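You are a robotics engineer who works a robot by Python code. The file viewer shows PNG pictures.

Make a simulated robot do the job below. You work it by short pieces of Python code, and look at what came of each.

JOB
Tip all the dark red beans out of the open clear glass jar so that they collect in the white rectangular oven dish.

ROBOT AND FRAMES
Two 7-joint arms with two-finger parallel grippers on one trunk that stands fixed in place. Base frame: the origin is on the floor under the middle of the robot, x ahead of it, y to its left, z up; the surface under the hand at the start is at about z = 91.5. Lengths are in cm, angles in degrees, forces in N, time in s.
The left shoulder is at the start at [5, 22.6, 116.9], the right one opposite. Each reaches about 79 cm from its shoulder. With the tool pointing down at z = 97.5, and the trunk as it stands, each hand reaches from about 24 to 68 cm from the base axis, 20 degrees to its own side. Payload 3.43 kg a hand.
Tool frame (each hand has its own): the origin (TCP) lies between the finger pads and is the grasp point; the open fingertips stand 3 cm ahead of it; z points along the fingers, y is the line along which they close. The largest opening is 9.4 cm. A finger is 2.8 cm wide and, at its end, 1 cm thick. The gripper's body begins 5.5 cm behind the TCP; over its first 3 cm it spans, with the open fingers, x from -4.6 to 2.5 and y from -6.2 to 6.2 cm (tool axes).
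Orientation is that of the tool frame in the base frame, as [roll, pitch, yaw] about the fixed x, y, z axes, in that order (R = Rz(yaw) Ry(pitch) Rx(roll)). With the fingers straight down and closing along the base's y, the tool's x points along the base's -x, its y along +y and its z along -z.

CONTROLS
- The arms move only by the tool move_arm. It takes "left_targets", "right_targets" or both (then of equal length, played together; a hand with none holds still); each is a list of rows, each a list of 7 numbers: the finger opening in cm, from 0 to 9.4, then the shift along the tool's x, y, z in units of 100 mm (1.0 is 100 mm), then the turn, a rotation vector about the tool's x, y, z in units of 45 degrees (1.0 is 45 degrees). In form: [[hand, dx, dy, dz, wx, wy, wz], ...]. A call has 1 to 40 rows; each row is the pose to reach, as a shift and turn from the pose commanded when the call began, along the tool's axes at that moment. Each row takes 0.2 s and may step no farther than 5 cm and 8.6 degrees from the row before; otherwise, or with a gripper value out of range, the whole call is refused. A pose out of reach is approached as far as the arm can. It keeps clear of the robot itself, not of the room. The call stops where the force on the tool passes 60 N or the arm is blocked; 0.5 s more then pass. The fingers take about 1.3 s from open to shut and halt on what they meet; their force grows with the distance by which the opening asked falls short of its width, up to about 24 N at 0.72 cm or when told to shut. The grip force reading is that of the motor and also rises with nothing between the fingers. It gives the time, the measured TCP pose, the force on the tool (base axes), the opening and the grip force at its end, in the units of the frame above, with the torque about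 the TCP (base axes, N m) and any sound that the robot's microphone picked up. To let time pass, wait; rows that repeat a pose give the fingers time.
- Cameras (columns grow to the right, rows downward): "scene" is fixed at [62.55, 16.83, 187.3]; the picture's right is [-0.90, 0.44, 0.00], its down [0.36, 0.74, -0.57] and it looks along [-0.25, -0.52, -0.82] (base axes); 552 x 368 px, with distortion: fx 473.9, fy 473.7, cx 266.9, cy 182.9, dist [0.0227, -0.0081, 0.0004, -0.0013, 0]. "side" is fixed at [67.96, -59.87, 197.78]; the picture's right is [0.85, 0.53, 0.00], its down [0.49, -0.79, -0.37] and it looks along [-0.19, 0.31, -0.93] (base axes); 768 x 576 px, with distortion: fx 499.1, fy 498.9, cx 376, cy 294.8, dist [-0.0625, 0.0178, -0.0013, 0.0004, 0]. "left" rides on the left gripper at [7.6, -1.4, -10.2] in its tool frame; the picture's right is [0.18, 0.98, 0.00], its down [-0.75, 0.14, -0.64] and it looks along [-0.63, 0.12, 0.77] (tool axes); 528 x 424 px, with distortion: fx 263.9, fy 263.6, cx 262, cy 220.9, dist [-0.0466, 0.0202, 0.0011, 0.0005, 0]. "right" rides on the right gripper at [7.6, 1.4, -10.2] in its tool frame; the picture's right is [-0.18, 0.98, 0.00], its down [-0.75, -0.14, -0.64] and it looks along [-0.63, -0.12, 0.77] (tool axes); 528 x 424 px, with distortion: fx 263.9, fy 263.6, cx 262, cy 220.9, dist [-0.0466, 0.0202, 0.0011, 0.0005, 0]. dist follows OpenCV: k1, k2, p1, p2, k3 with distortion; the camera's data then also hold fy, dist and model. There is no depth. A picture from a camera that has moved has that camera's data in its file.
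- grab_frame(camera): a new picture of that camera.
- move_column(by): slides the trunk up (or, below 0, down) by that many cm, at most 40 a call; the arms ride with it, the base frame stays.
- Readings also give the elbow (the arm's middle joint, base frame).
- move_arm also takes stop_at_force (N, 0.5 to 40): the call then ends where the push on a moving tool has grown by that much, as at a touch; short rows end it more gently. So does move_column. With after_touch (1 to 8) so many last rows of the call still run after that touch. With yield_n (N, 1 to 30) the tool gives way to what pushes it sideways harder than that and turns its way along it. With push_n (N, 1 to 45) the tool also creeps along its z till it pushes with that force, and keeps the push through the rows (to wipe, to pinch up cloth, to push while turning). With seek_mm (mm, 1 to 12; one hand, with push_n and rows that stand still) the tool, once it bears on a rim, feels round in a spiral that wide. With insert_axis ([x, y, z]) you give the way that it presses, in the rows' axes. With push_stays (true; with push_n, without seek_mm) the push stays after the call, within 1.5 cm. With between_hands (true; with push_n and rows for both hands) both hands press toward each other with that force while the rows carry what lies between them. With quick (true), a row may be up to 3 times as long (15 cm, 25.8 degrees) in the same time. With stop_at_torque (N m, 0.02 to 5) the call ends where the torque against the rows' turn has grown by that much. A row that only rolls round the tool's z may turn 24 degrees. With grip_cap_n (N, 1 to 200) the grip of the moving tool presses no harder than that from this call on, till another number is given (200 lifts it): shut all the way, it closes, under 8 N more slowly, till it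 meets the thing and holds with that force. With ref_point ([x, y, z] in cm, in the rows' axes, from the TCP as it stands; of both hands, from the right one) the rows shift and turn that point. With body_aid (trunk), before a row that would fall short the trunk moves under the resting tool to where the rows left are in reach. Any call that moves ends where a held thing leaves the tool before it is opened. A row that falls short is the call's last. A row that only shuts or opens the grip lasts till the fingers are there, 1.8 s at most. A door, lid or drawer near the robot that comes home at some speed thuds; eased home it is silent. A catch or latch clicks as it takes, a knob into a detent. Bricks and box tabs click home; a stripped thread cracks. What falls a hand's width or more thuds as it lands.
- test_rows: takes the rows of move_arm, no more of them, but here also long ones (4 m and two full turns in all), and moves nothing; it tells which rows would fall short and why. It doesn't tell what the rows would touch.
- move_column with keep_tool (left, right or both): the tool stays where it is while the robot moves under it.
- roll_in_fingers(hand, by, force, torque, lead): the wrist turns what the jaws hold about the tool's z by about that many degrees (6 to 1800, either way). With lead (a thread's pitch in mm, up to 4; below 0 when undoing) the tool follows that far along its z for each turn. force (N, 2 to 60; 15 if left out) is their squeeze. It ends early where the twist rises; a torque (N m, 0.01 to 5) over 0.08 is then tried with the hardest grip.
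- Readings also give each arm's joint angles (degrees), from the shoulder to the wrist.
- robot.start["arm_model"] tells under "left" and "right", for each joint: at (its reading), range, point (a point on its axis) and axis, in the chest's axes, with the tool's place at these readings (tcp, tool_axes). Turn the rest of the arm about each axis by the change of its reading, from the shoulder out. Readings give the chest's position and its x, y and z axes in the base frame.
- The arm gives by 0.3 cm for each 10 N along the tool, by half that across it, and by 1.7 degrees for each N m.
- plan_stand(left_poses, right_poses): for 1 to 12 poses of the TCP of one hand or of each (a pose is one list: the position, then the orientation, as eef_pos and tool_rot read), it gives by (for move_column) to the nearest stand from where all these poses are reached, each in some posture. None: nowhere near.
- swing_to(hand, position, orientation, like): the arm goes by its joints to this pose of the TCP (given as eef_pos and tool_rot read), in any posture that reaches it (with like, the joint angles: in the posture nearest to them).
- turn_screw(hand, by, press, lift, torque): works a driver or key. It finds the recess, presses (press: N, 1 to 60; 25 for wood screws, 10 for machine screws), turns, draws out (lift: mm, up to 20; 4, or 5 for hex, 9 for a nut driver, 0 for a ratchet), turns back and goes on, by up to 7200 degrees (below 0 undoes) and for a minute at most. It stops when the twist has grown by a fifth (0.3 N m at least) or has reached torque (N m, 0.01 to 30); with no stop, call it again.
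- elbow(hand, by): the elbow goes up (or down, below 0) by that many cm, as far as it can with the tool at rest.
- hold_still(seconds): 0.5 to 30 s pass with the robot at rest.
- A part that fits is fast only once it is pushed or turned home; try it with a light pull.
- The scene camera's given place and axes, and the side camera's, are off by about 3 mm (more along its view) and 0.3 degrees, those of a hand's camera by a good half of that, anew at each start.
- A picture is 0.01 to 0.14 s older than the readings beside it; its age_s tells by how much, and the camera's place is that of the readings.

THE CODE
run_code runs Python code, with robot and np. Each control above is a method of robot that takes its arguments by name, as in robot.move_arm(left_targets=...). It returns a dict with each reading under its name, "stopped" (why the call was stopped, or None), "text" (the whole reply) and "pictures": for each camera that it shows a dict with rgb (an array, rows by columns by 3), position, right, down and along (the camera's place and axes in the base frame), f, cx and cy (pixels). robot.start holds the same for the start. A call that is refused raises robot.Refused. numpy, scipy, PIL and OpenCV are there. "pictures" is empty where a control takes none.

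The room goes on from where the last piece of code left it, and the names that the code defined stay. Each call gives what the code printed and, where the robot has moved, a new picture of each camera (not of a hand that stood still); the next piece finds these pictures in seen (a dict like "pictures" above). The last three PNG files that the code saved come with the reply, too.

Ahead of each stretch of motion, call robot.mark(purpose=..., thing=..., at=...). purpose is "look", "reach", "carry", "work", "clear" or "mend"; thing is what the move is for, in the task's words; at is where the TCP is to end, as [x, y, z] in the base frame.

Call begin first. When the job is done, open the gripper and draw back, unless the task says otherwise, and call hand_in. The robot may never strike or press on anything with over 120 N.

Request:
begin()

```text
The code runs in /workdir/runs/start0.
t: 0.0
left_eef_pos: [34.51, -3.68, 132.24]
left_tool_rot: [179.9, 0.0, -179.9]
left_force: [0.6, 0.1, 0.6]
left_moment: [0.03, 0.03, 0.01]
left_gripper_width: 9.41
left_grip_force: 0.2
left_joint angles: [132.2, 1.8, -78.5, 66.2, 127.2, -115.2, 77.4]
left_elbow: [27.39, 21.38, 137.68]
right_eef_pos: [36.59, -46.04, 128.96]
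right_tool_rot: [-179.9, 0.0, 180.0]
right_force: [0.2, 0.7, -0.8]
right_moment: [0.03, 0.0, -0.04]
right_gripper_width: 9.39
right_grip_force: 0.1
right_joint angles: [-5.8, 133.5, 16.9, 73.6, 130.9, -107.6, -0.8]
right_elbow: [9.24, -44.17, 137.83]
trunk travel left (down, up): [-19.6, 7.0]
chest position: [-0.02, -0.02, 116.94]
chest axes: [[1.0, 0.0, 0.0], [0.0, 1.0, 0.0], [0.0, 0.0, 1.0]]
at 0 s; pictures: scene, right, left, side
```

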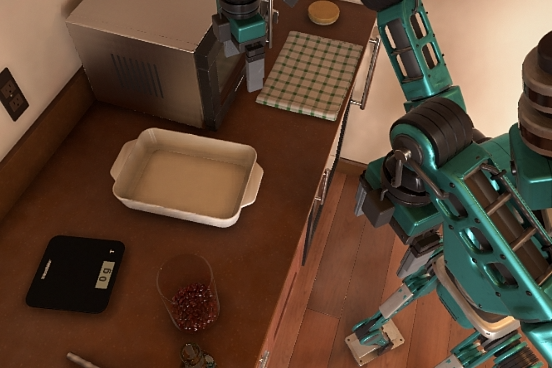

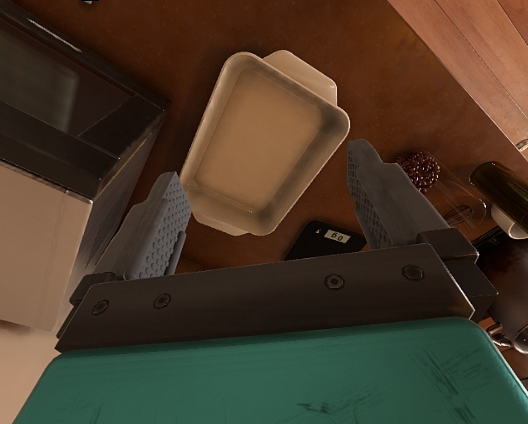

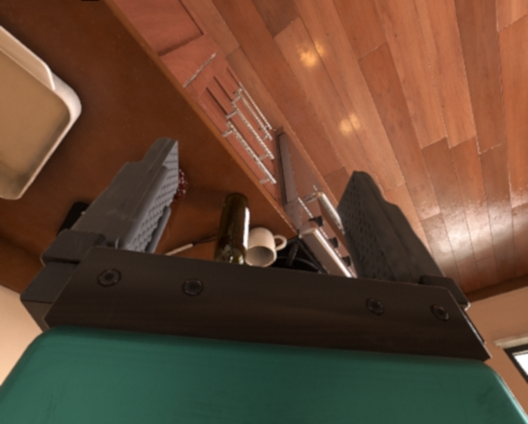

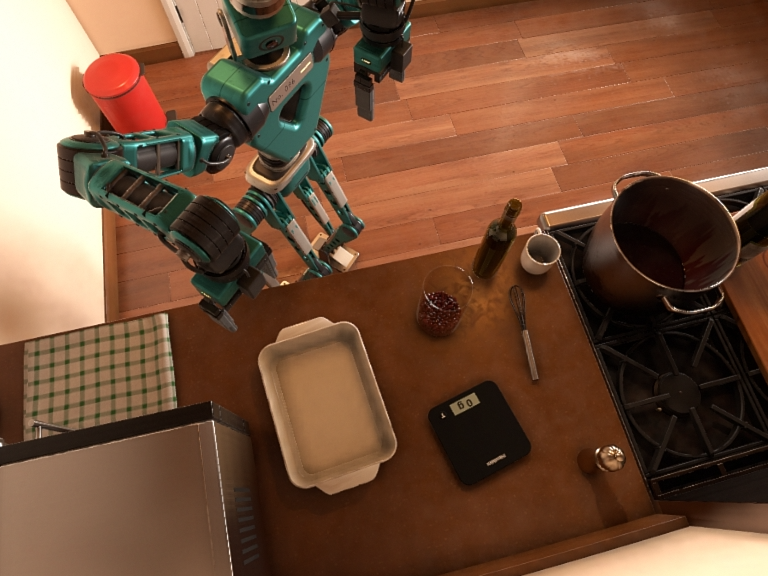

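```python
from PIL import Image
import cv2, json
print(robot.start.keys())
P=robot.start['pictures']
for k,v in P.items():
    print(k,{a:(b if a!='rgb' else b.shape) for a,b in v.items()})
print(robot.start['arm_model'])
def crop(pic,x0,y0,x1,y1,s,name):
    im=Image.fromarray(pic['rgb']).crop((x0,y0,x1,y1)).resize(((x1-x0)*s,(y1-y0)*s),Image.BICUBIC)
    im.save(name)
crop(P['scene'],130,230,250,368,7,'a.png')
crop(P['side'],395,185,575,355,6,'b.png')
crop(P['right'],380,130,528,260,7,'c.png')
```

```text
dict_keys(['stopped', 'text', 't', 'left_eef_pos', 'left_tool_rot', 'left_force', 'left_moment', 'left_gripper_width', 'left_grip_force', 'left_joint angles', 'left_elbow', 'right_eef_pos', 'right_tool_rot', 'right_force', 'right_moment', 'right_gripper_width', 'right_grip_force', 'right_joint angles', 'right_elbow', 'trunk travel left (down, up)', 'chest position', 'chest axes', 'pictures', 'arm_model'])
scene {'position': array([ 62.55,  16.83, 187.3 ]), 'right': array([-0.8998,  0.4363,  0.    ]), 'down': array([ 0.3572,  0.7366, -0.5743]), 'along': array([-0.2506, -0.5167, -0.8187]), 'f': 473.9, 'cx': 266.9, 'cy': 182.9, 'fy': 473.7, 'dist': array([ 0.0227, -0.0081,  0.0004, -0.0013,  0.    ]), 'model': 'radial', 'age_s': 0.093, 'rgb': (368, 552, 3)}
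right {'position': array([ 28.99, -44.58, 139.18]), 'right': array([1.850e-01, 9.828e-01, 1.000e-04]), 'down': array([ 0.7546, -0.1421,  0.6407]), 'along': array([ 0.6296, -0.1185, -0.7678]), 'f': 263.9, 'cx': 262.0, 'cy': 220.9, 'fy': 263.6, 'dist': array([-0.0466,  0.0202,  0.0011,  0.0005,  0.    ]), 'model': 'radial', 'age_s': 0.093, 'rgb': (424, 528, 3)}
left {'position': array([ 26.81,  -4.97, 142.44]), 'right': array([-1.825e-01,  9.832e-01, -4.000e-04]), 'down': array([0.7537, 0.1401, 0.6421]), 'along': array([ 0.6314,  0.1168, -0.7666]), 'f': 263.9, 'cx': 262.0, 'cy': 220.9, 'fy': 263.6, 'dist': array([-0.0466,  0.0202,  0.0011,  0.0005,  0.    ]), 'model': 'radial', 'age_s': 0.074, 'rgb': (424, 528, 3)}
side {'position': array([ 67.96, -59.87, 197.78]), 'right': array([0.8488, 0.5287, 0.    ]), 'down': array([ 0.4919, -0.7897, -0.3668]), 'along': array([-0.1939,  0.3113, -0.9303]), 'f': 499.1, 'cx': 376.0, 'cy': 294.8, 'fy': 498.9, 'dist': array([-0.0625,  0.0178, -0.0013,  0.0004,  0.    ]), 'model': 'radial', 'age_s': 0.086, 'rgb': (576, 768, 3)}
{'left': {'at': [132.24, 1.77, -78.49, 66.17, 127.16, -115.17, 77.44], 'range': [[-66.0, 170.0], [-23.0, 147.0], [-147.0, 147.0], [2.0, 144.0], [-164.0, 164.0], [-115.0, 115.0], [-172.0, 172.0]], 'point': [[5.0, 16.12, 0.0], [5.0, 22.56, 0.0], [11.74, 22.84, 6.12], [27.26, 21.54, 20.75], [30.55, 14.08, 25.84], [34.49, -3.59, 34.34], [34.48, -3.58, 28.84]], 'axis': [[0.0, -1.0, 0.0], [-0.6722, 0.0, 0.7403], [-0.74, -0.0309, -0.6719], [0.6633, -0.1994, -0.7213], [-0.1967, 0.8835, -0.4252], [-0.9761, -0.2173, 0.0], [0.0, -0.0001, 1.0]], 'slides': [False, False, False, False, False, False, False], 'tcp': [34.48, -3.58, 15.34], 'tool_axes': [[-1.0, 0.0, 0.0], [0.0, 1.0, 0.0001], [0.0, 0.0001, -1.0]]}, 'right': {'at': [-5.79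, 133.48, 16.93, 73.56, 130.92, -107.62, -0.79], 'range': [[-66.0, 170.0], [-23.0, 147.0], [-147.0, 147.0], [2.0, 144.0], [-164.0, 164.0], [-115.0, 115.0], [-172.0, 172.0]], 'point': [[5.0, -16.12, 0.0], [5.0, -22.56, 0.0], [5.63, -29.18, 6.24], [9.06, -44.21, 21.03], [17.6, -45.83, 25.12], [36.65, -46.1, 31.18], [36.65, -46.1, 25.68]], 'axis': [[0.0, -1.0, 0.0], [-0.9949, 0.0, 0.1009], [0.0694, -0.7256, 0.6846], [-0.2198, 0.6583, 0.72], [0.9529, -0.0131, 0.3029], [-0.0139, -0.9999, 0.0003], [0.0002, -0.0003, -1.0]], 'slides': [False, False, False, False, False, False, False], 'tcp': [36.66, -46.1, 12.18], 'tool_axes': [[-1.0, 0.0001, -0.0002], [0.0001, 1.0, -0.0003], [0.0002, -0.0003, -1.0]]}}
at 0 s; pictures: a.png, b.png, c.png
```

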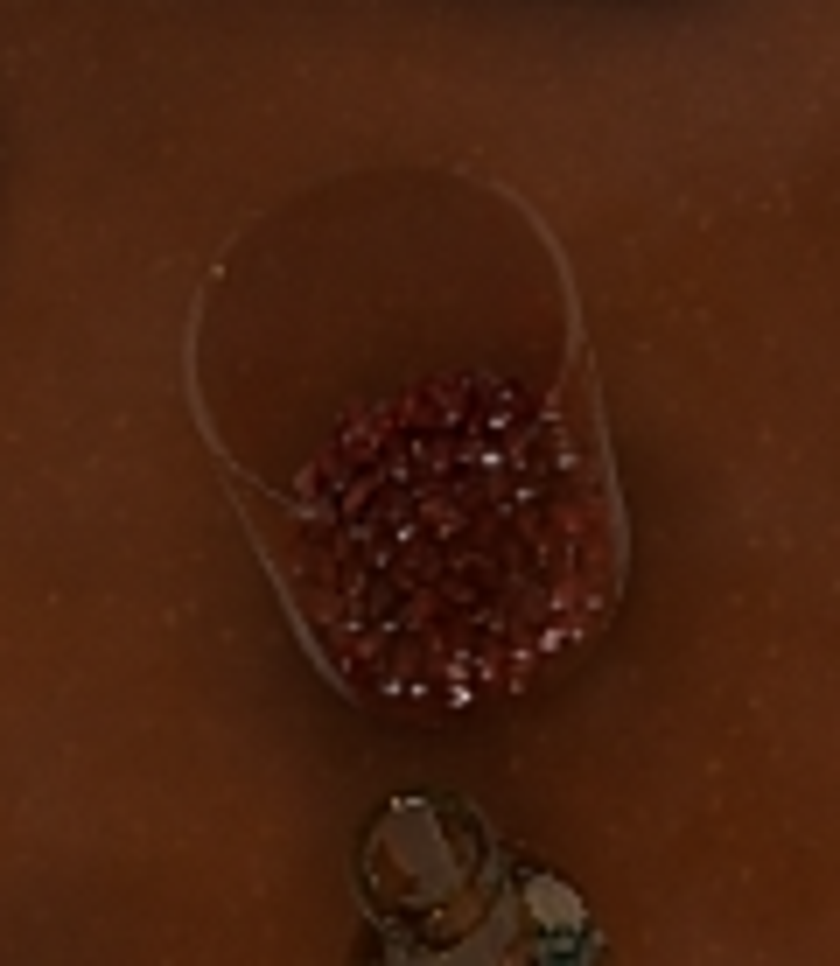

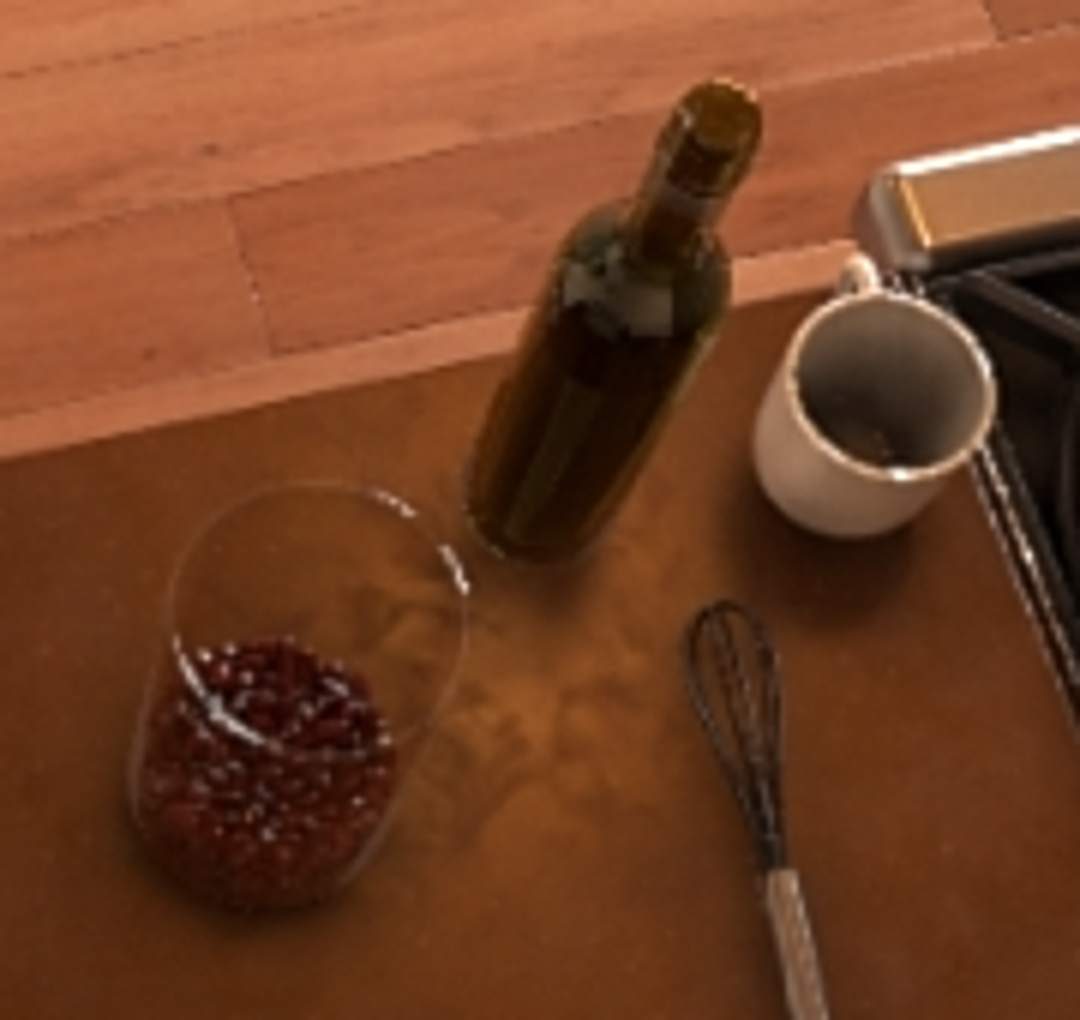

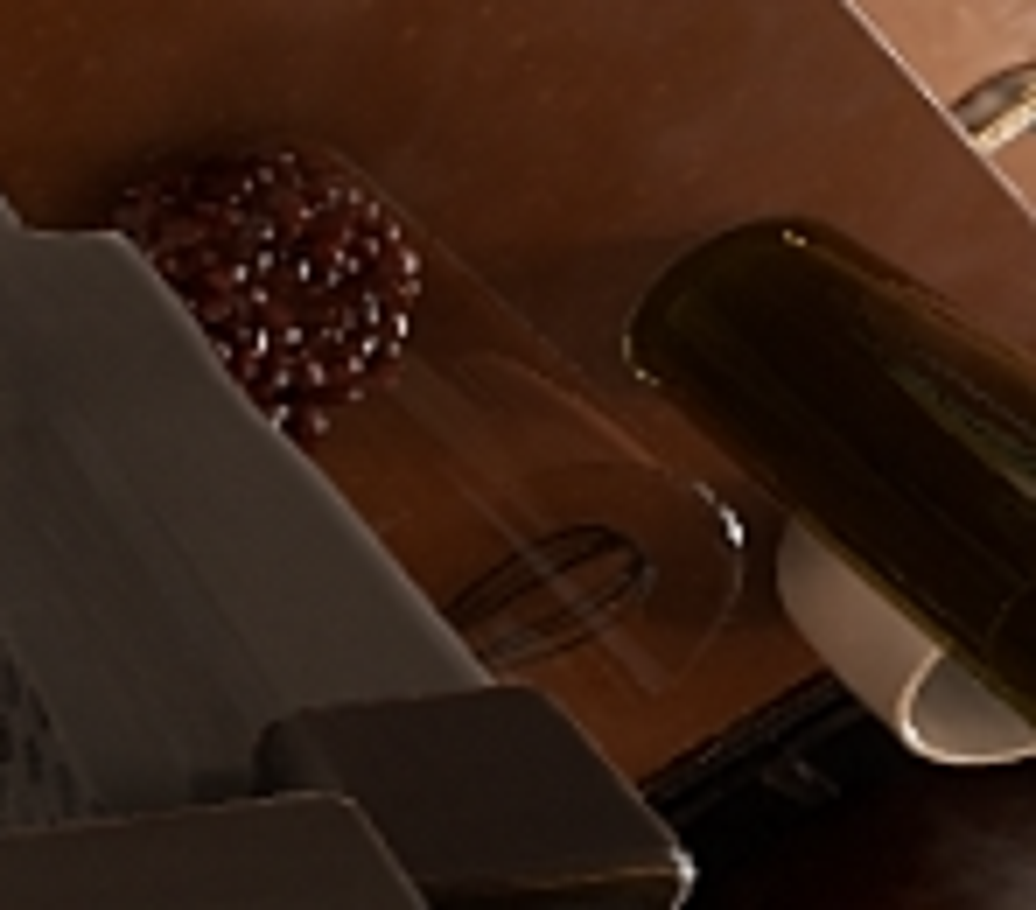

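```python
from scipy.optimize import least_squares
from scipy.spatial.transform import Rotation as Rot
np.set_printoptions(precision=2,suppress=True)
def KD(p): return np.array([[p['f'],0,p['cx']],[0,p['fy'],p['cy']],[0,0,1.]]),np.array(p['dist'],float)
def RC(p): return np.array([p['right'],p['down'],p['along']],float)
def ray(p,uv):
    K,D=KD(p); n=cv2.undistortPoints(np.array(uv,float).reshape(-1,1,2),K,D).reshape(-1,2)
    d=np.c_[n,np.ones(len(n))]@RC(p); return d/np.linalg.norm(d,axis=1)[:,None]
def onz(p,uv,z):
    d=ray(p,uv); o=np.array(p['position']); return o+d*((z-o[2])/d[:,2])[:,None]
def proj(p,X):
    K,D=KD(p); Xc=(np.array(X,float).reshape(-1,3)-p['position'])@RC(p).T
    return cv2.projectPoints(Xc,np.zeros(3),np.zeros(3),K,D)[0].reshape(-1,2)
def tri(obs):
    A=np.zeros((3,3));b=np.zeros(3)
    for p,uv in obs:
        d=ray(p,uv)[0];M=np.eye(3)-np.outer(d,d);A+=M;b+=M@p['position']
    X=np.linalg.solve(A,b); return X,[np.round(proj(p,X)[0]-uv,1) for p,uv in obs]
def unc(pts,x0,y0,s): return (np.array(pts,float)+.5)/s-.5+[x0,y0]
rimS=unc([(190,370),(198,305),(218,268),(255,215),(460,170),(510,195),(555,250),(575,320),(565,375),(205,425),(250,482),(310,515)],130,230,7)
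rimD=unc([(172,610),(190,550),(240,500),(300,484),(390,500),(455,565),(467,615),(450,690),(390,745),(320,757),(260,742),(215,710),(182,660)],395,185,6)
rimR=unc([(700,485),(735,535),(740,590),(715,645),(680,680),(620,465),(560,465)],380,130,7)
def res(q,sets):
    return np.concatenate([np.linalg.norm(onz(p,uv,q[2])[:,:2]-q[:2],axis=1)-q[3] for p,uv in sets])
r=least_squares(res,[58,-22,105,4.5],args=([(P['scene'],rimS),(P['side'],rimD)],));print(r.x,r.fun)
print(res(r.x,[(P['right'],rimR)]))
for z in (104,106,108):
  for p,uv in [(P['scene'],rimS),(P['side'],rimD)]:
    rr=least_squares(lambda q:res([q[0],q[1],z,q[2]],[(p,uv)]),[58,-22,4.5]);print(z,rr.x)
print('bottle top',tri([(P['scene'],unc([(420,855)],130,230,7)[0]),(P['side'],unc([(722,115)],395,185,6)[0])]))
crop(P['scene'],95,110,280,245,6,'a.png')
crop(P['side'],240,300,420,510,5,'b.png')
crop(P['right'],165,35,365,250,5,'c.png')
```

```text
[ 60.49 -21.11 108.04   4.85] [ 0.11  0.1  -0.    0.12 -0.06 -0.08 -0.13 -0.04 -0.05  0.11  0.13  0.19
  0.11  0.08  0.1  -0.    0.01 -0.09 -0.21 -0.23 -0.12 -0.08 -0.02  0.
  0.05]
[0.88 0.87 0.94 0.87 0.63 0.62 0.52]
104 [ 60.5  -23.     5.13]
104 [ 60.   -19.37   5.03]
106 [ 60.55 -22.04   5.01]
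106 [ 60.17 -20.24   4.92]
108 [ 60.6  -21.09   4.88]
108 [ 60.34 -21.1    4.82]
bottle top (array([ 63.88,  -4.88, 119.26]), [array([ 1. , -0.5]), array([0.8, 0.3])])
at 0 s; pictures: a.png, b.png, c.png
```

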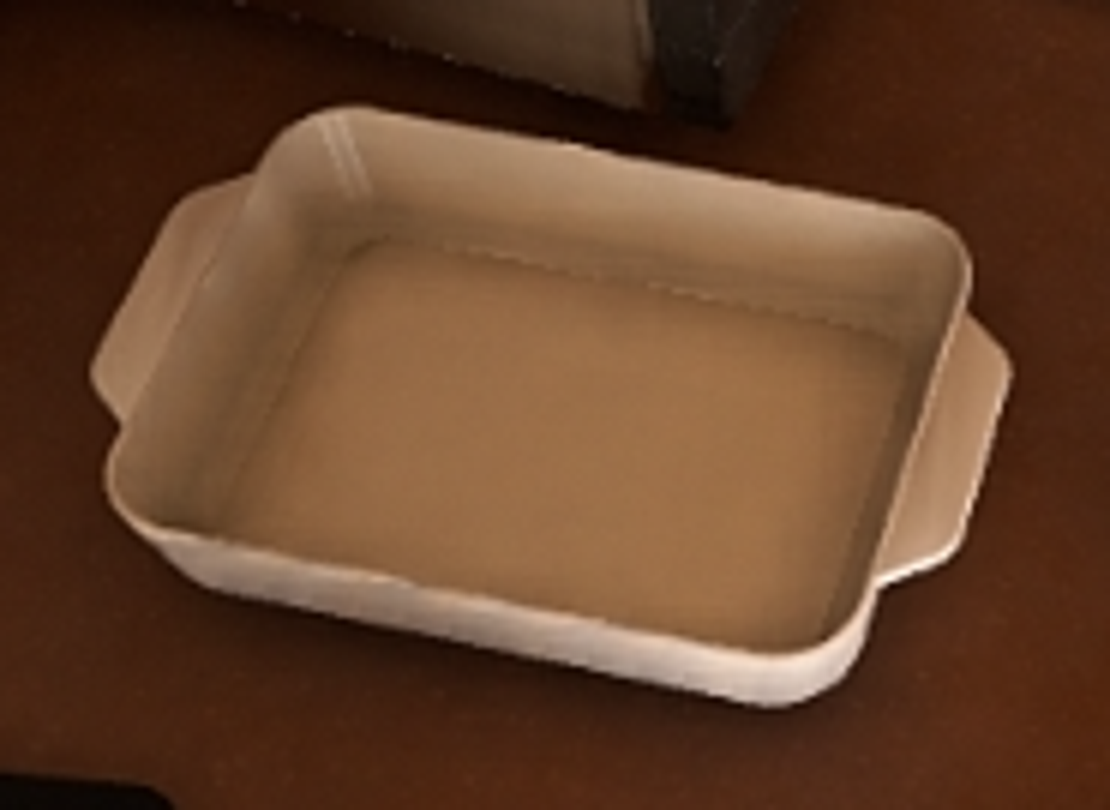

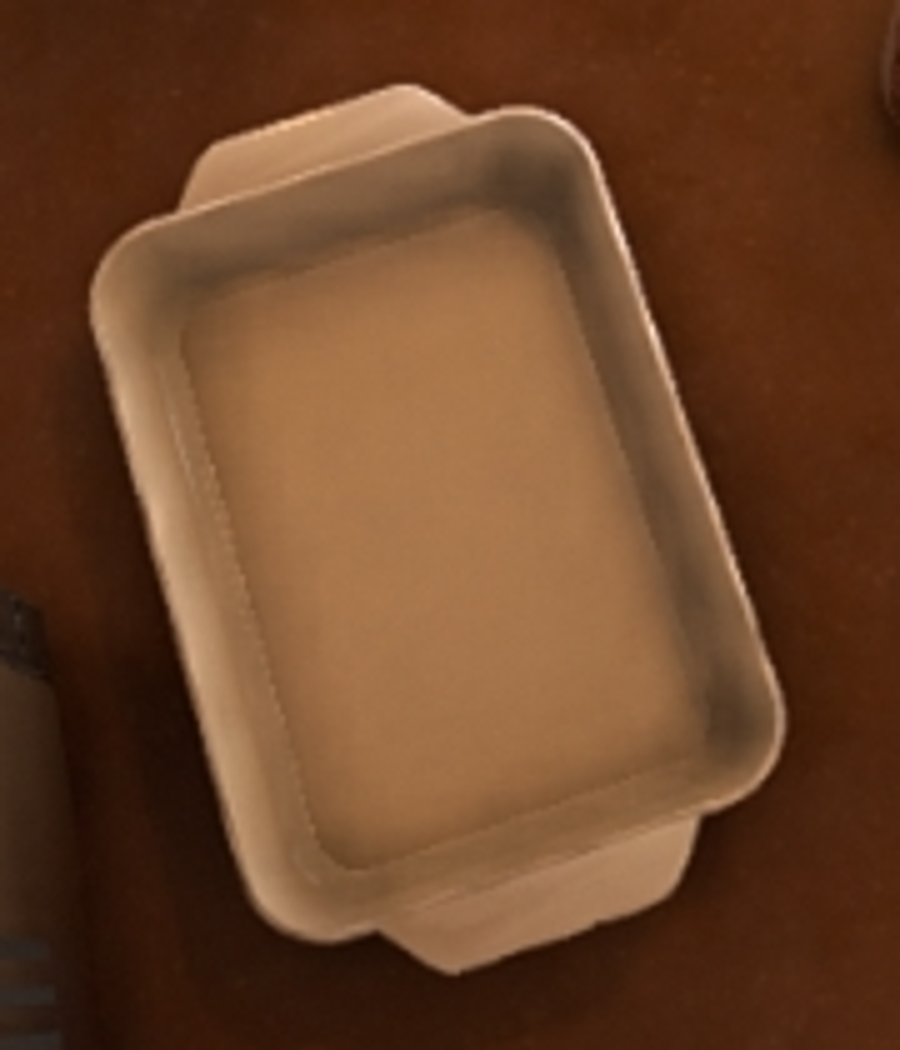

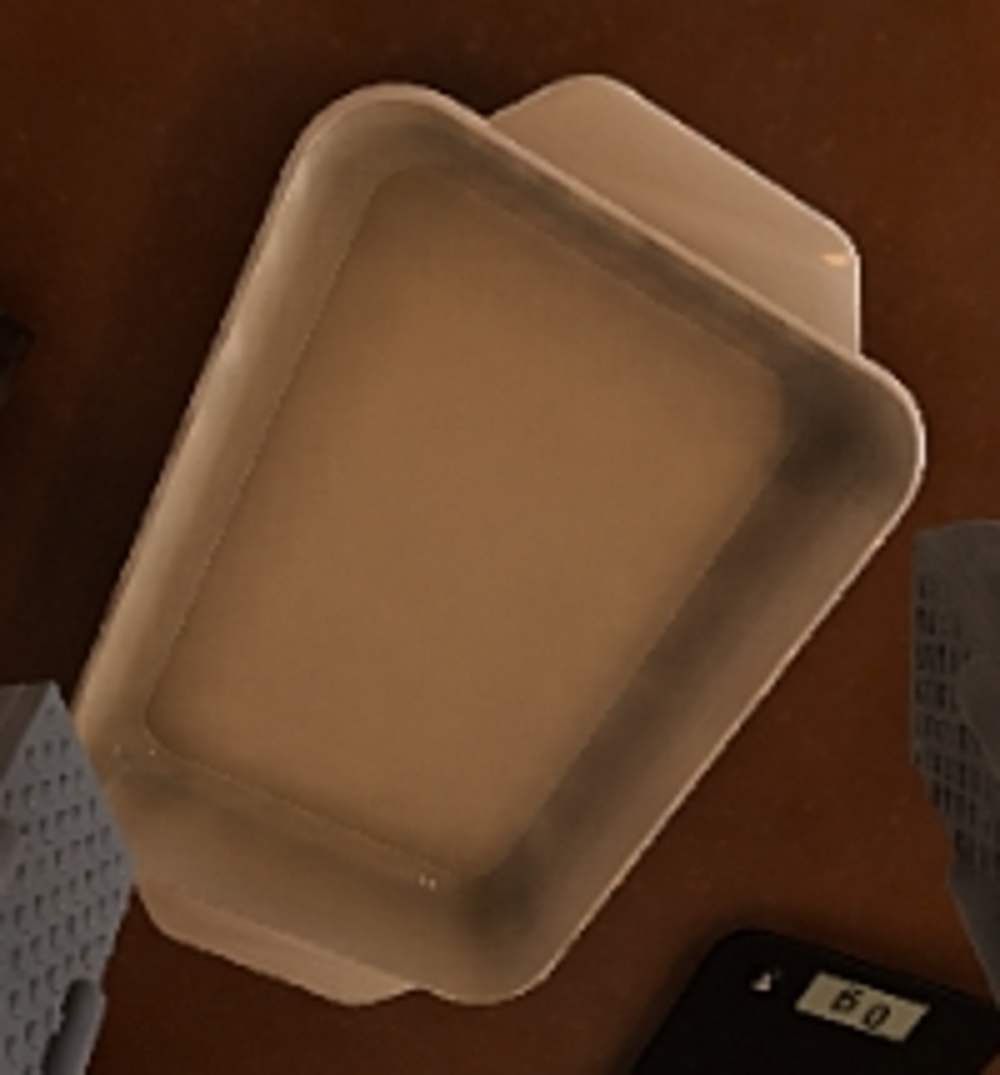

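```python
S,D,Rr,L=P['scene'],P['side'],P['right'],P['left']
fs=lambda p:unc([p],95,110,6)[0]; fd=lambda p:unc([p],240,300,5)[0]; fr=lambda p:unc([p],165,35,5)[0]
for a,b,c in [((968,313),(178,210),(487,120)),((877,585),(470,117),(860,353)),((122,425),(700,815),(415,988)),((253,175),(378,932),None),((1012,368),(212,146),(595,75)),((955,552),(408,85),(855,242)),((92,375),(678,895),(355,1003)),((183,198),(455,973),(160,930))]:
    o=[(S,fs(a)),(D,fd(b))]
    print(tri(o), tri(o+[(Rr,fr(c))]) if c else '')
def overlay(pic,curves,x0,y0,x1,y1,s,name,gain=1.0):
    a=np.array(Image.fromarray(pic['rgb']).crop((x0,y0,x1,y1)).resize(((x1-x0)*s,(y1-y0)*s),Image.BICUBIC))
    a=np.clip(255*(a/255.)**(1/gain),0,255).astype(np.uint8).copy()
    for C in curves:
        uv=(proj(pic,C)-[x0,y0]+.5)*s-.5
        for u in uv:
            if np.all(np.abs(u)<1e4): cv2.circle(a,(int(round(u[0])),int(round(u[1]))),1,(0,255,0),-1)
    Image.fromarray(a).save(name)
def circ(c,r,n=48):
    t=np.linspace(0,2*np.pi,n,endpoint=False);return np.c_[c[0]+r*np.cos(t),c[1]+r*np.sin(t),np.full(n,c[2])]
cur=[circ([60.49,-21.11,108.04],4.85),circ([60.49,-21.11,91.5],4.85)]
overlay(S,cur,130,230,250,368,7,'a.png',1.6)
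overlay(D,cur,395,245,505,355,9,'b.png',1.6)
overlay(Rr,cur,380,130,528,260,7,'c.png',1.6)
```

```text
(array([ 34.8 , -46.41,  97.69]), [array([-0. ,  0.1]), array([-0., -0.])]) (array([ 34.73, -46.11,  97.74]), [array([0.8, 0.7]), array([ 0.5, -1.4]), array([-3.2,  2.2])])
(array([ 43.02, -36.5 ,  97.48]), [array([ 0.7, -0.4]), array([0.7, 0.5])]) (array([ 42.92, -36.18,  97.64]), [array([1.6, 0.2]), array([ 1.1, -1.2]), array([-3.4,  2.2])])
(array([ 66.18, -55.38,  98.08]), [array([ 0.9, -0.3]), array([1. , 0.6])]) (array([ 66.09, -55.2 ,  97.55]), [array([2.1, 1.4]), array([ 1. , -0.4]), array([-2.3,  1.9])])
(array([ 58.06, -65.45,  97.97]), [array([ 0.5, -0.2]), array([0.6, 0.4])]) 
(array([ 34.31, -43.34,  97.48]), [array([0.1, 0. ]), array([0., 0.])]) (array([ 34.25, -43.05,  97.59]), [array([0.8, 0.5]), array([ 0.5, -1.4]), array([-3.3,  2.4])])
(array([ 39.83, -36.66,  97.28]), [array([ 0.3, -0.2]), array([0.3, 0.2])]) (array([ 39.77, -36.3 ,  97.54]), [array([1.2, 0.3]), array([ 0.9, -1.6]), array([-3.9,  2.4])])
(array([ 66.8 , -58.32,  97.94]), [array([-0. ,  0.1]), array([-0.,  0.])]) (array([ 66.71, -58.12,  97.33]), [array([1.3, 2.1]), array([ 0.1, -1.1]), array([-2.6,  2.1])])
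(array([ 61.16, -65.11,  98.36]), [array([-0.2,  0.1]), array([-0.3, -0.1])]) (array([ 61.04, -65.01,  97.56]), [array([1.2, 2.4]), array([-0.2, -1. ]), array([-2.8,  2.4])])
at 0 s; pictures: a.png, b.png, c.png
```

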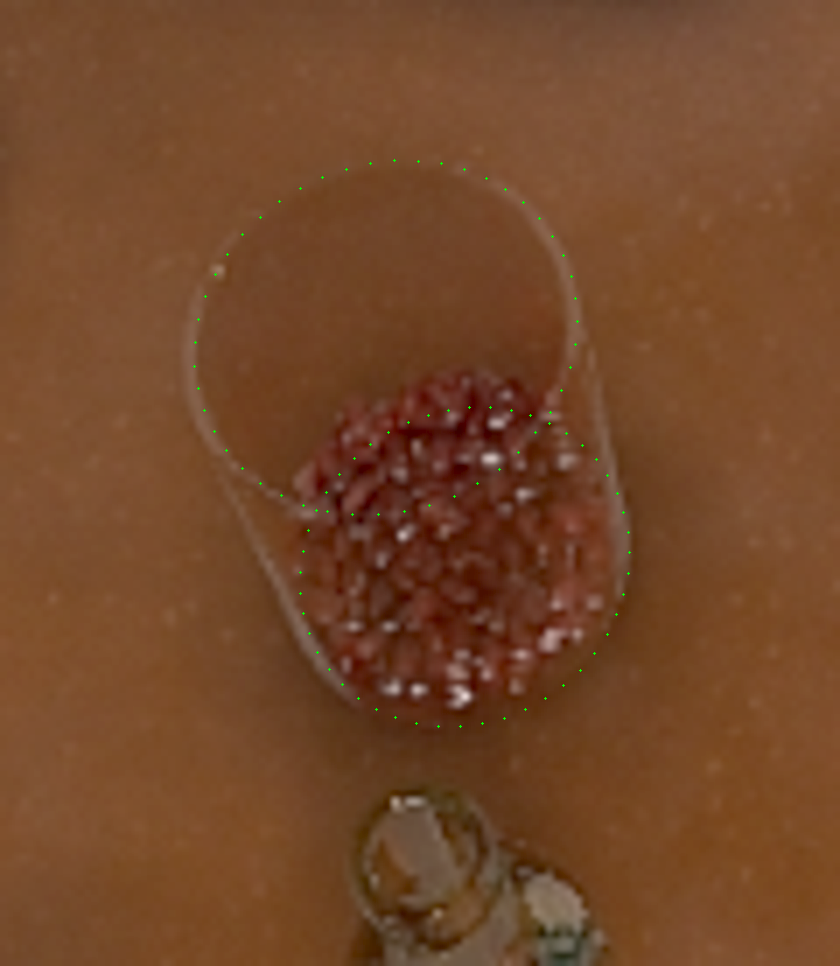

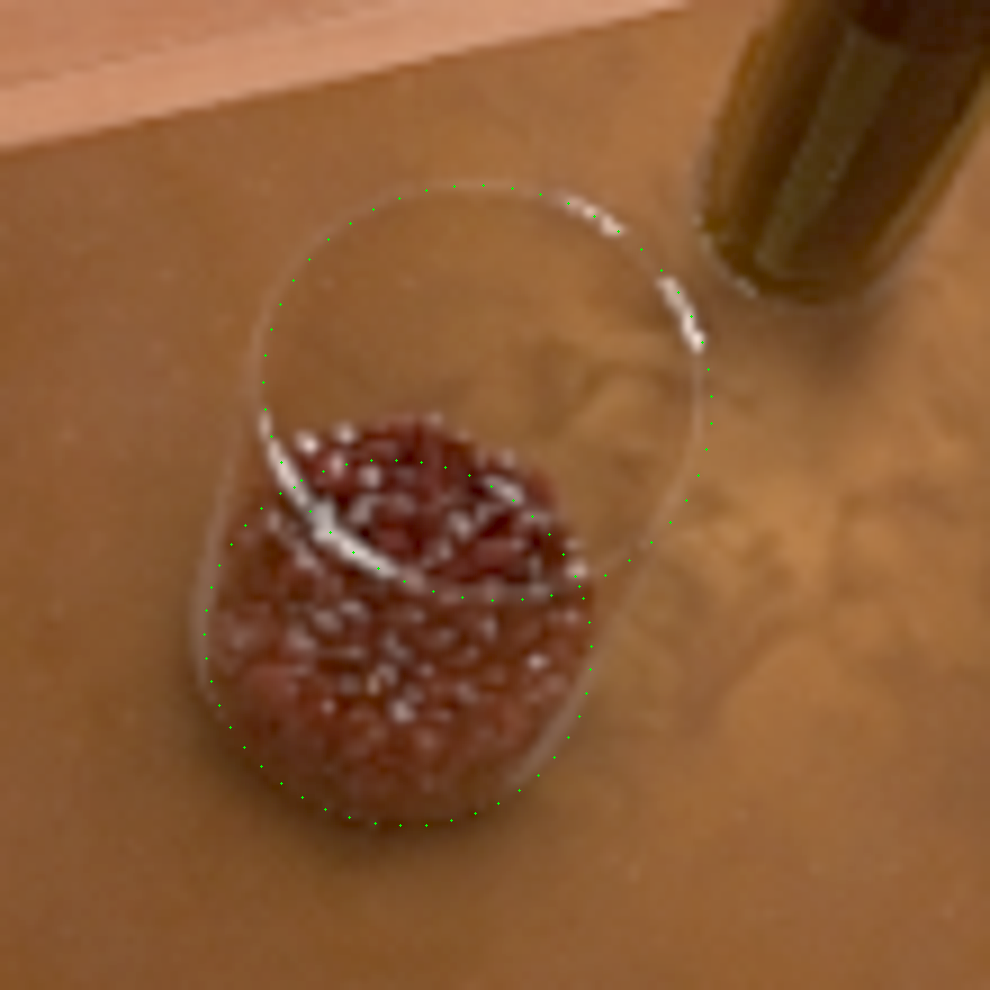

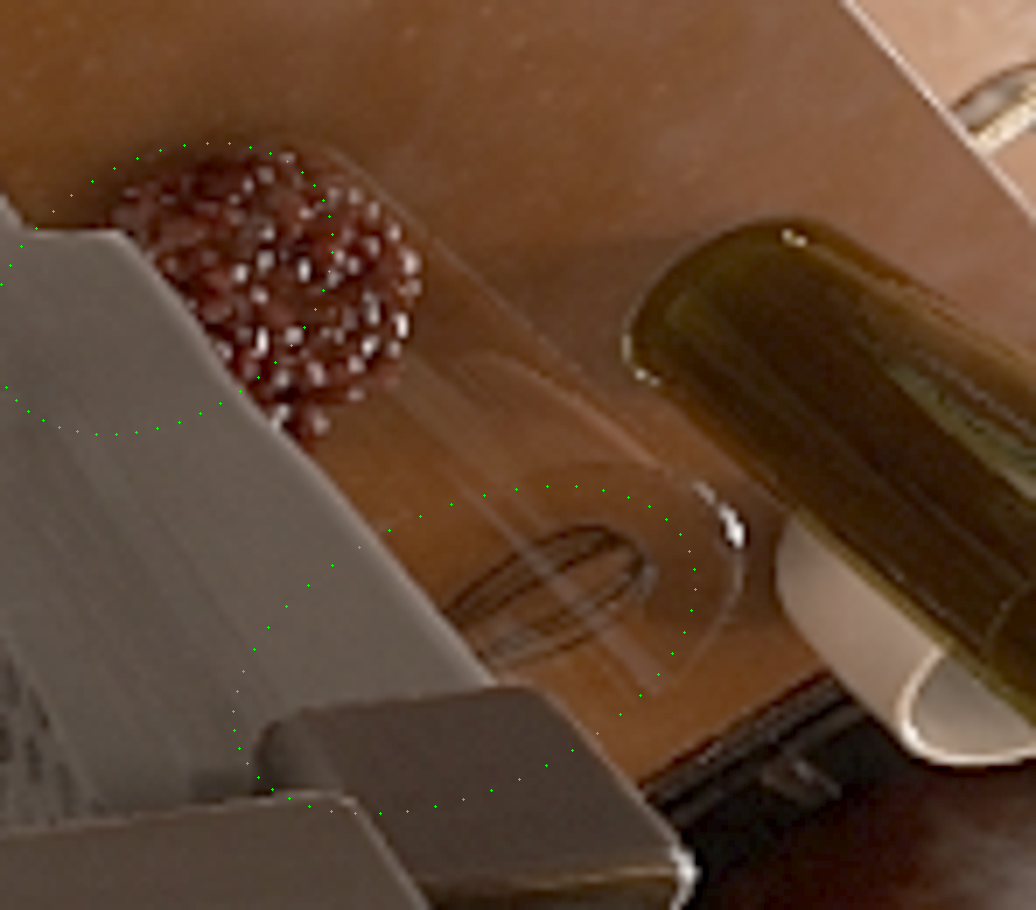

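```python
rimpts=unc([(92,305),(150,540),(240,890),(600,165),(690,430),(780,700),(178,210),(470,117),(700,815),(378,932)],240,300,5)
X=onz(D,rimpts,97.7);print(X)
dc=np.array([50.5,-50.9]);u=np.array([.774,-.633]);v=np.array([.633,.774])
print(np.c_[(X[:,:2]-dc)@u,(X[:,:2]-dc)@v])
def uv_(X): X=np.atleast_2d(X);return np.c_[(X[:,:2]-dc)@u,(X[:,:2]-dc)@v,X[:,2]]
print('edge',onz(D,[(170,309),(300,282),(420,257),(535,233)],91.5),uv_(onz(D,[(170,309),(300,282),(420,257),(535,233)],91.5)))
print('mw bottom corner',onz(S,[(216,131)],92.5),uv_(onz(S,[(216,131)],92.5)))
for z in (115,118,121): print(z,uv_(onz(D,[(211,402),(232,575)],z)))
crop(D,40,100,300,350,4,'a.png')
crop(S,340,80,520,280,5,'b.png')
crop(S,170,0,310,140,7,'c.png')
```

```text
[[ 34.19 -51.6   97.7 ]
 [ 41.89 -58.1   97.7 ]
 [ 52.6  -67.03  97.7 ]
 [ 48.69 -35.42  97.7 ]
 [ 57.78 -42.92  97.7 ]
 [ 66.35 -50.08  97.7 ]
 [ 34.81 -46.41  97.7 ]
 [ 42.89 -36.54  97.7 ]
 [ 65.97 -55.38  97.7 ]
 [ 57.9  -65.47  97.7 ]]
[[-12.18 -10.87]
 [ -2.11 -11.02]
 [ 11.84 -11.15]
 [-11.2   10.83]
 [  0.59  10.78]
 [ 11.75  10.67]
 [-14.99  -6.46]
 [-14.98   6.29]
 [ 14.81   6.33]
 [ 14.95  -6.59]]
edge [[  7.66 -52.22  91.5 ]
 [ 29.18 -30.91  91.5 ]
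 [ 49.55 -10.67  91.5 ]
 [ 70.     9.71  91.5 ]] [[-32.32 -28.14  91.5 ]
 [-29.15   1.98  91.5 ]
 [-26.2   30.54  91.5 ]
 [-23.27  59.26  91.5 ]]
mw bottom corner [[ 38.32 -63.97  92.5 ]] [[ -1.15 -17.82  92.5 ]]
115 [[ -2.4  -17.46 115.  ]
 [ 23.91 -20.17 115.  ]]
118 [[ -1.62 -16.68 118.  ]
 [ 23.74 -19.29 118.  ]]
121 [[ -0.83 -15.9  121.  ]
 [ 23.57 -18.41 121.  ]]
at 0 s; pictures: a.png, b.png, c.png
```

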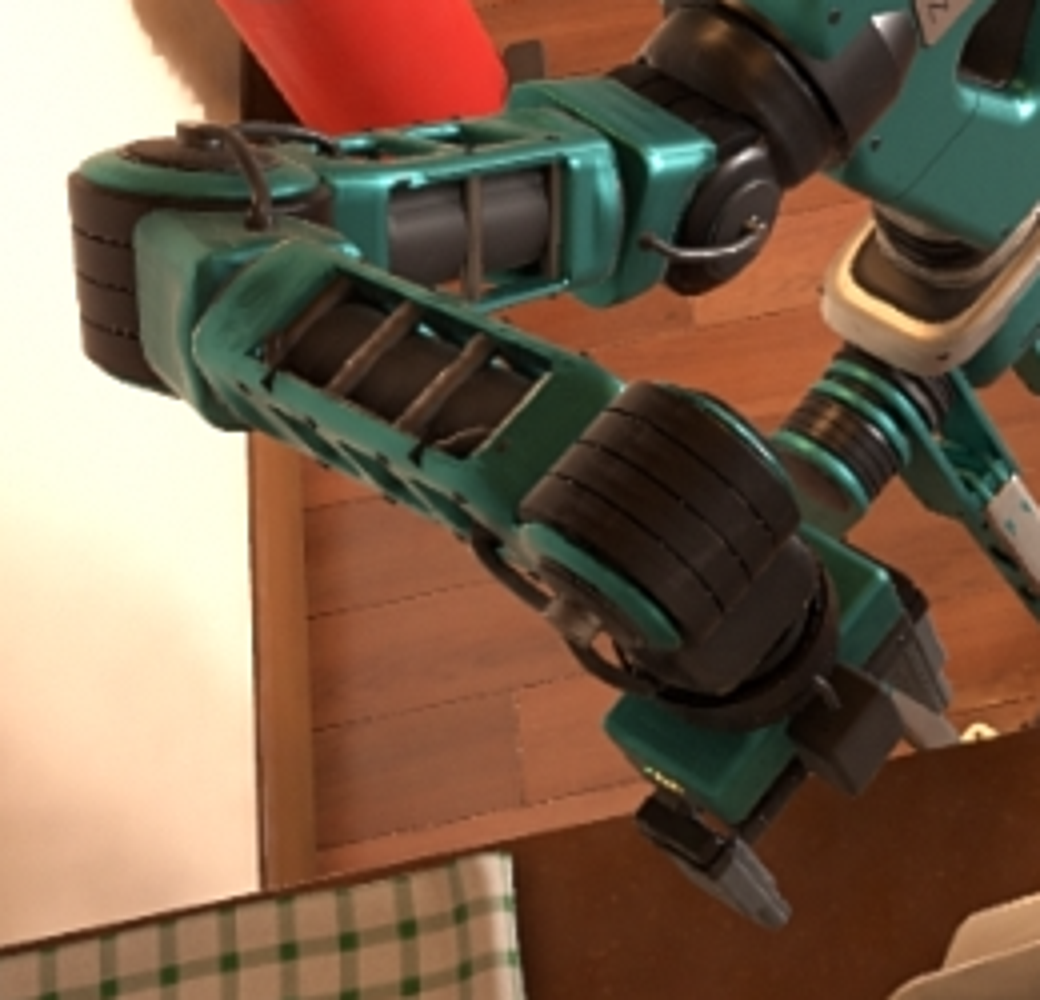

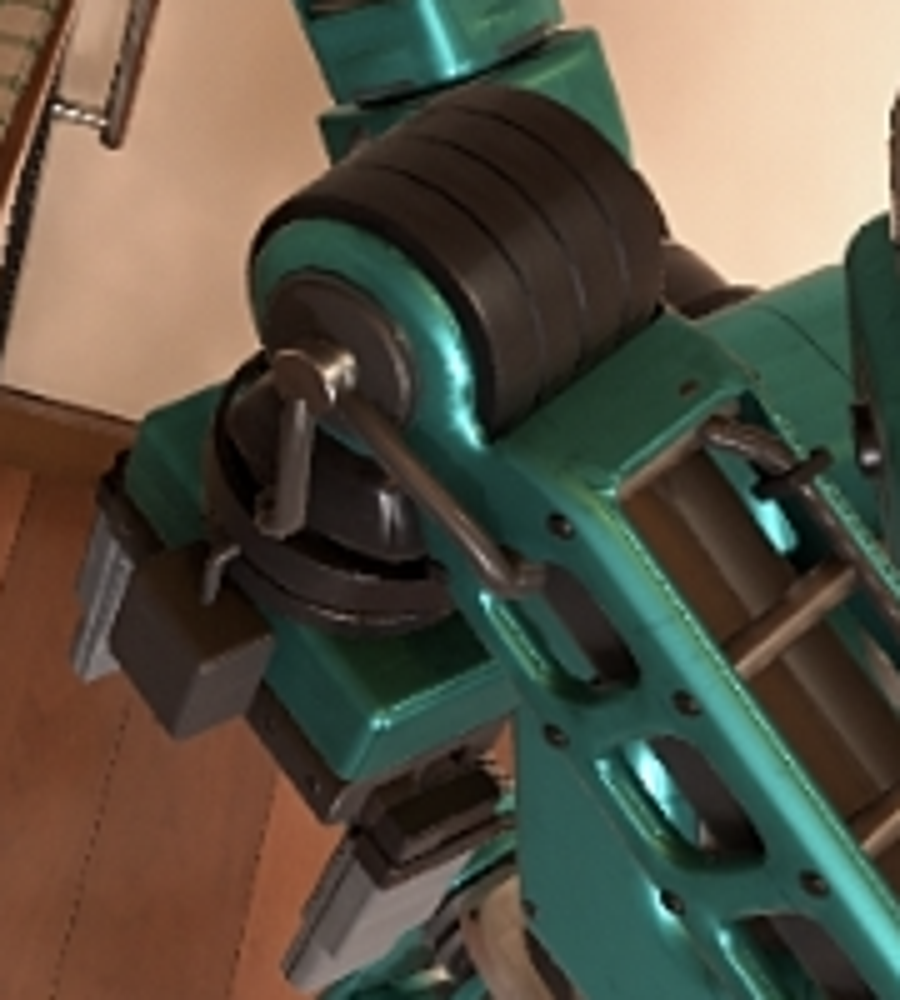

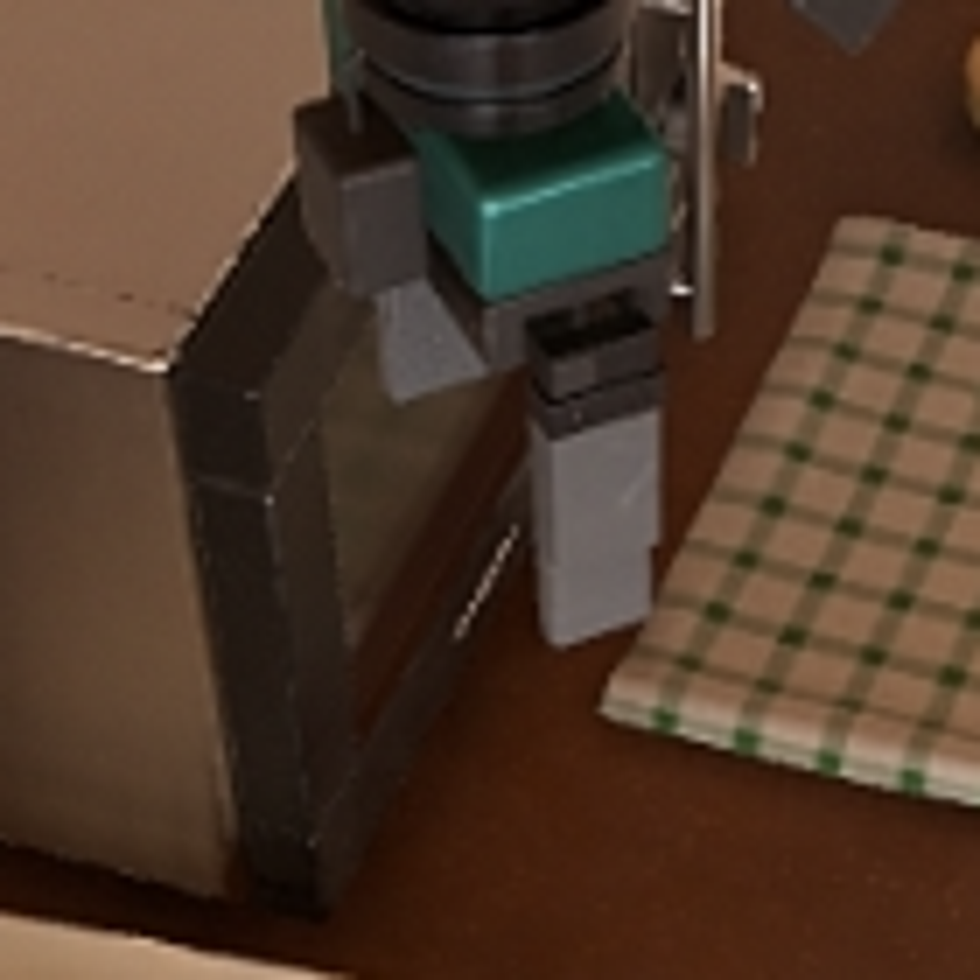

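```python
from scipy.spatial.transform import Slerp
from scipy.interpolate import CubicSpline, PchipInterpolator
def Rof(rpy): return Rot.from_euler('xyz',rpy,degrees=True).as_matrix()
cmd=[np.array(robot.start['right_eef_pos'],float),Rof(robot.start['right_tool_rot'])]
def mkrows(poses,base=None):
    p0,R0=base or cmd
    return [[float(g)]+list(map(float,R0.T@(np.array(p)-p0)/10))+list(map(float,np.degrees(Rot.from_matrix(R0.T@R).as_rotvec())/45)) for g,p,R in poses]
Rdown=np.diag([-1.,1,-1])
Rz=lambda a:Rot.from_euler('z',a,degrees=True).as_matrix()
Rx=lambda a:Rot.from_euler('x',a,degrees=True).as_matrix()
jc=np.array([60.45,-21.0]);jr=4.85;ztop=108.0
lip=np.array([0,9.7,-2.5])
def pourpose(th,lu,lz,lv=0.5,yaw=50.7):
    R=Rz(yaw)@Rdown@Rx(th); Lp=np.r_[dc+lu*u+lv*v,lz]; return Lp-R@lip,R
G=np.r_[jc+[0,-jr],ztop-2.5]
poses=[(4.5,G+[0,0,8],Rdown),(4.5,G,Rdown),(0,G+[0,0,10],Rdown)]
for th,lu,lz in [(30,-3,115),(60,-1,108),(90,0,100),(105,0,100.5),(120,0,104.5),(135,-1,109)]:
    p,R=pourpose(th,lu,lz);poses.append((0,p,R));print(th,p,p-19*R[:,2])
t=robot.test_rows(right_targets=mkrows(poses));print(t)
```

```text
30 [ 55.96 -54.73 117.68] [ 48.61 -48.71 134.14]
60 [ 55.47 -54.32 115.15] [ 42.74 -43.9  124.65]
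90 [ 52.75 -52.1  109.7 ] [ 38.05 -40.06 109.7 ]
105 [ 50.74 -50.45 110.52] [ 36.54 -38.83 105.6 ]
120 [ 48.74 -48.81 114.15] [ 36.01 -38.39 104.65]
135 [ 46.1  -46.66 117.63] [ 35.71 -38.15 104.19]
{'stopped': None, 'text': 'right hand would fall short: row 1, 2, 3, 4 (row 1: joint 1, 2 at its end (1 is at the shoulder); short by 5.8 cm and 0.0 degrees; another posture of the arm reaches the last pose; with body_aid the robot looks for a place from which the rows are in reach)', 'right hand would fall short': 'row 1, 2, 3, 4 (row 1: joint 1, 2 at its end (1 is at the shoulder); short by 5.8 cm and 0.0 degrees; another posture of the arm reaches the last pose; with body_aid the robot looks for a place from which the rows are in reach)', 'pictures': {}}
at 0 s; pictures: scene, side
```

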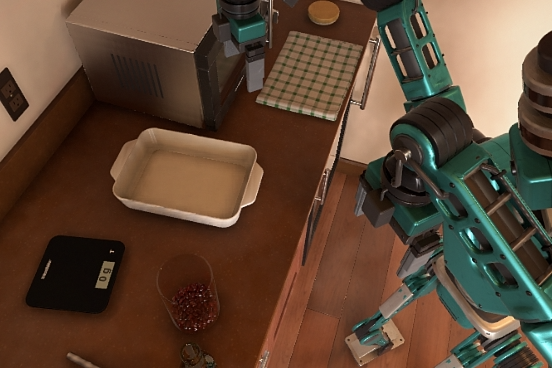

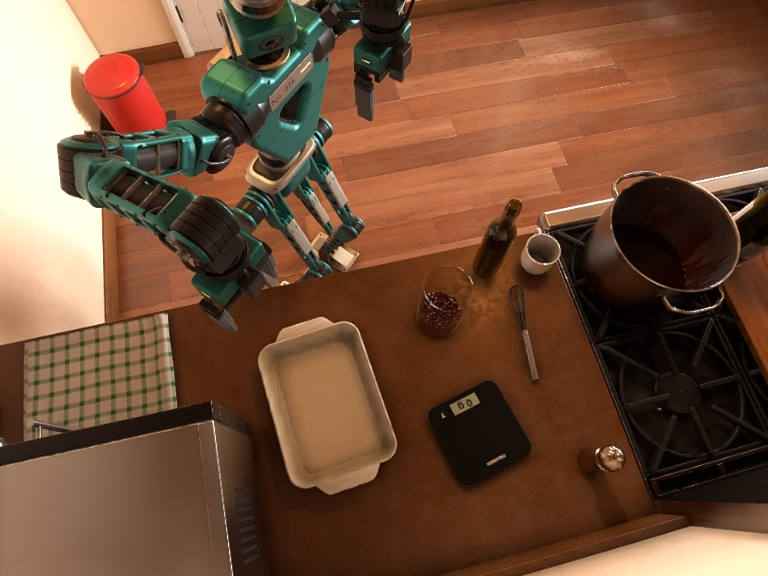

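```python
AM=robot.start['arm_model']['right']
q0=np.array(AM['at']);lim=np.array(AM['range']);PT=np.array(AM['point']);AX=np.array(AM['axis']);AX/=np.linalg.norm(AX,axis=1)[:,None]
chest=np.array(robot.start['chest position'])
def fk(q,ch=None):
    ch=chest if ch is None else ch
    R=np.eye(3);t=np.zeros(3);pts=[];axs=[]
    for i in range(7):
        pts.append(R@PT[i]+t+ch);axs.append(R@AX[i])
        Ri=cv2.Rodrigues(AX[i]*np.radians(q[i]-q0[i]))[0]
        t=t+R@(PT[i]-Ri@PT[i]);R=R@Ri
    return R@np.array(AM['tcp'])+t+ch,R@np.array(AM['tool_axes']).T,np.array(pts),np.array(axs)
def ik(p,R,qs,ch=None,w=1e-3):
    def f(q):
        a,b,_,_=fk(q,ch);return np.r_[a-p,30*cv2.Rodrigues(R.T@b)[0].ravel(),w*(q-qs)]
    r=least_squares(f,np.clip(qs,lim[:,0]+.1,lim[:,1]-.1),bounds=(lim[:,0],lim[:,1]));return r.x,np.linalg.norm(r.fun[:6])
for az in (-60,-90,-120,-150,180):
    g=np.r_[jc+jr*np.array([np.cos(np.radians(az)),np.sin(np.radians(az))]),ztop-2.5]
    for dz in (0,8):
      for dch in (0,-10):
        q,e=ik(g+[0,0,dz],Rz(az+90)@Rdown,q0,chest+[0,0,dch]);print(az,dz,dch,q.round(0),round(e,2))
print()
rng=np.random.default_rng(0);sol=[]
for i in range(40):
    q,e=ik(G+[0,0,8],Rdown,rng.uniform(lim[:,0],lim[:,1]))
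    if e<.1: sol.append(q)
for q in sorted(sol,key=lambda q:q[2]): print(q.round(0),fk(q)[2][3])
```

```text
-60 0 0 [-66. 147.  59.  64. 115. -79.  -6.] 5.26
-60 0 -10 [-66. 147.  77.  58. 107. -95.  -6.] 5.85
-60 8 0 [-66. 147.  73.  59. 108. -92.  -6.] 5.54
-60 8 -10 [ -65.  147.   90.   55.   99. -105.   -6.] 7.92
-90 0 0 [-66. 147.  59.  64. 115. -81.  24.] 3.14
-90 0 -10 [-66. 147.  78.  58. 106. -98.  24.] 3.78
-90 8 0 [-66. 147.  74.  59. 108. -95.  24.] 3.45
-90 8 -10 [ -65.  147.   90.   55.  100. -107.   24.] 5.96
-120 0 0 [-66. 147.  60.  67. 115. -83.  57.] 1.46
-120 0 -10 [ -66.  147.   79.   60.  106. -100.   57.] 2.11
-120 8 0 [-66. 147.  75.  61. 108. -97.  57.] 1.78
-120 8 -10 [ -64.  147.   90.   58.  101. -109.   57.] 4.39
-150 0 0 [-66. 147.  62.  71. 114. -83.  92.] 0.76
-150 0 -10 [ -66.  147.   81.   64.  106. -101.   91.] 1.42
-150 8 0 [-66. 147.  77.  65. 108. -98.  91.] 1.08
-150 8 -10 [ -63.  147.   90.   61.  103. -110.   91.] 3.71
180 0 0 [-66. 147.  64.  75. 112. -83. 126.] 1.32
180 0 -10 [ -66.  147.   82.   69.  107. -100.  126.] 1.96
180 8 0 [-66. 147.  78.  70. 108. -97. 126.] 1.62
180 8 -10 [ -63.  147.   90.   65.  105. -109.  125.] 4.2

[ 108.   22.  -96.   39.   99. -103.   17.] [ 32.57 -32.27 125.44]
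[ 106.   22.  -91.   39.  -85.  105. -163.] [ 32.74 -32.31 124.82]
[ 104.   22.  -85.   39.  -90.  107. -163.] [ 32.95 -32.28 124.1 ]
[ 101.   22.  -76.   39.   82. -109.   17.] [ 33.27 -32.1  123.  ]
[  99.   21.  -68.   39. -105.  112. -164.] [ 33.56 -31.79 122.  ]
[  96.   20.  -58.   39.   66. -115.   15.] [ 33.92 -31.21 120.85]
[  96.   20.  -58.   39.   65. -115.   15.] [ 33.93 -31.2  120.83]
[  96.   20.  -58.   39.   65. -115.   15.] [ 33.93 -31.2  120.83]
[  96.   20.  -58.   39.   65. -115.   15.] [ 33.93 -31.2  120.83]
[ 95. -13.  57.  39. 115. 115. 158.] [ 34.74 -17.42 120.84]
[ 96. -13.  60.  39. 112. 114. 158.] [ 34.67 -17.23 121.13]
[104. -16.  84.  39.  89. 106. 156.] [ 33.86 -16.23 124.22]
[ 104.  -16.   84.   39.  -91. -106.  -24.] [ 33.85 -16.23 124.25]
[ 107.  -16.   95.   39. -101. -103.  -24.] [ 33.48 -16.22 125.6 ]
[111. -15. 105.  39.  70. 100. 157.] [ 33.08 -16.45 126.94]
[112. -15. 109.  39.  67.  98. 158.] [ 32.93 -16.6  127.44]
[116. -13. 122.  39.  55.  95. 160.] [ 32.47 -17.32 128.94]
[118. -12. 129.  39.  48.  93. 161.] [ 32.2  -17.93 129.78]
[122.  -7. 146.  39.  32.  89. 166.] [ 31.65 -19.72 131.36]
[ 122.   -7.  147.   39. -149.  -89.  -14.] [ 31.64 -19.79 131.4 ]
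[122.  -7. 147.  39.  31.  89. 166.] [ 31.63 -19.79 131.41]
at 0 s; pictures: none, as the robot has not moved
```

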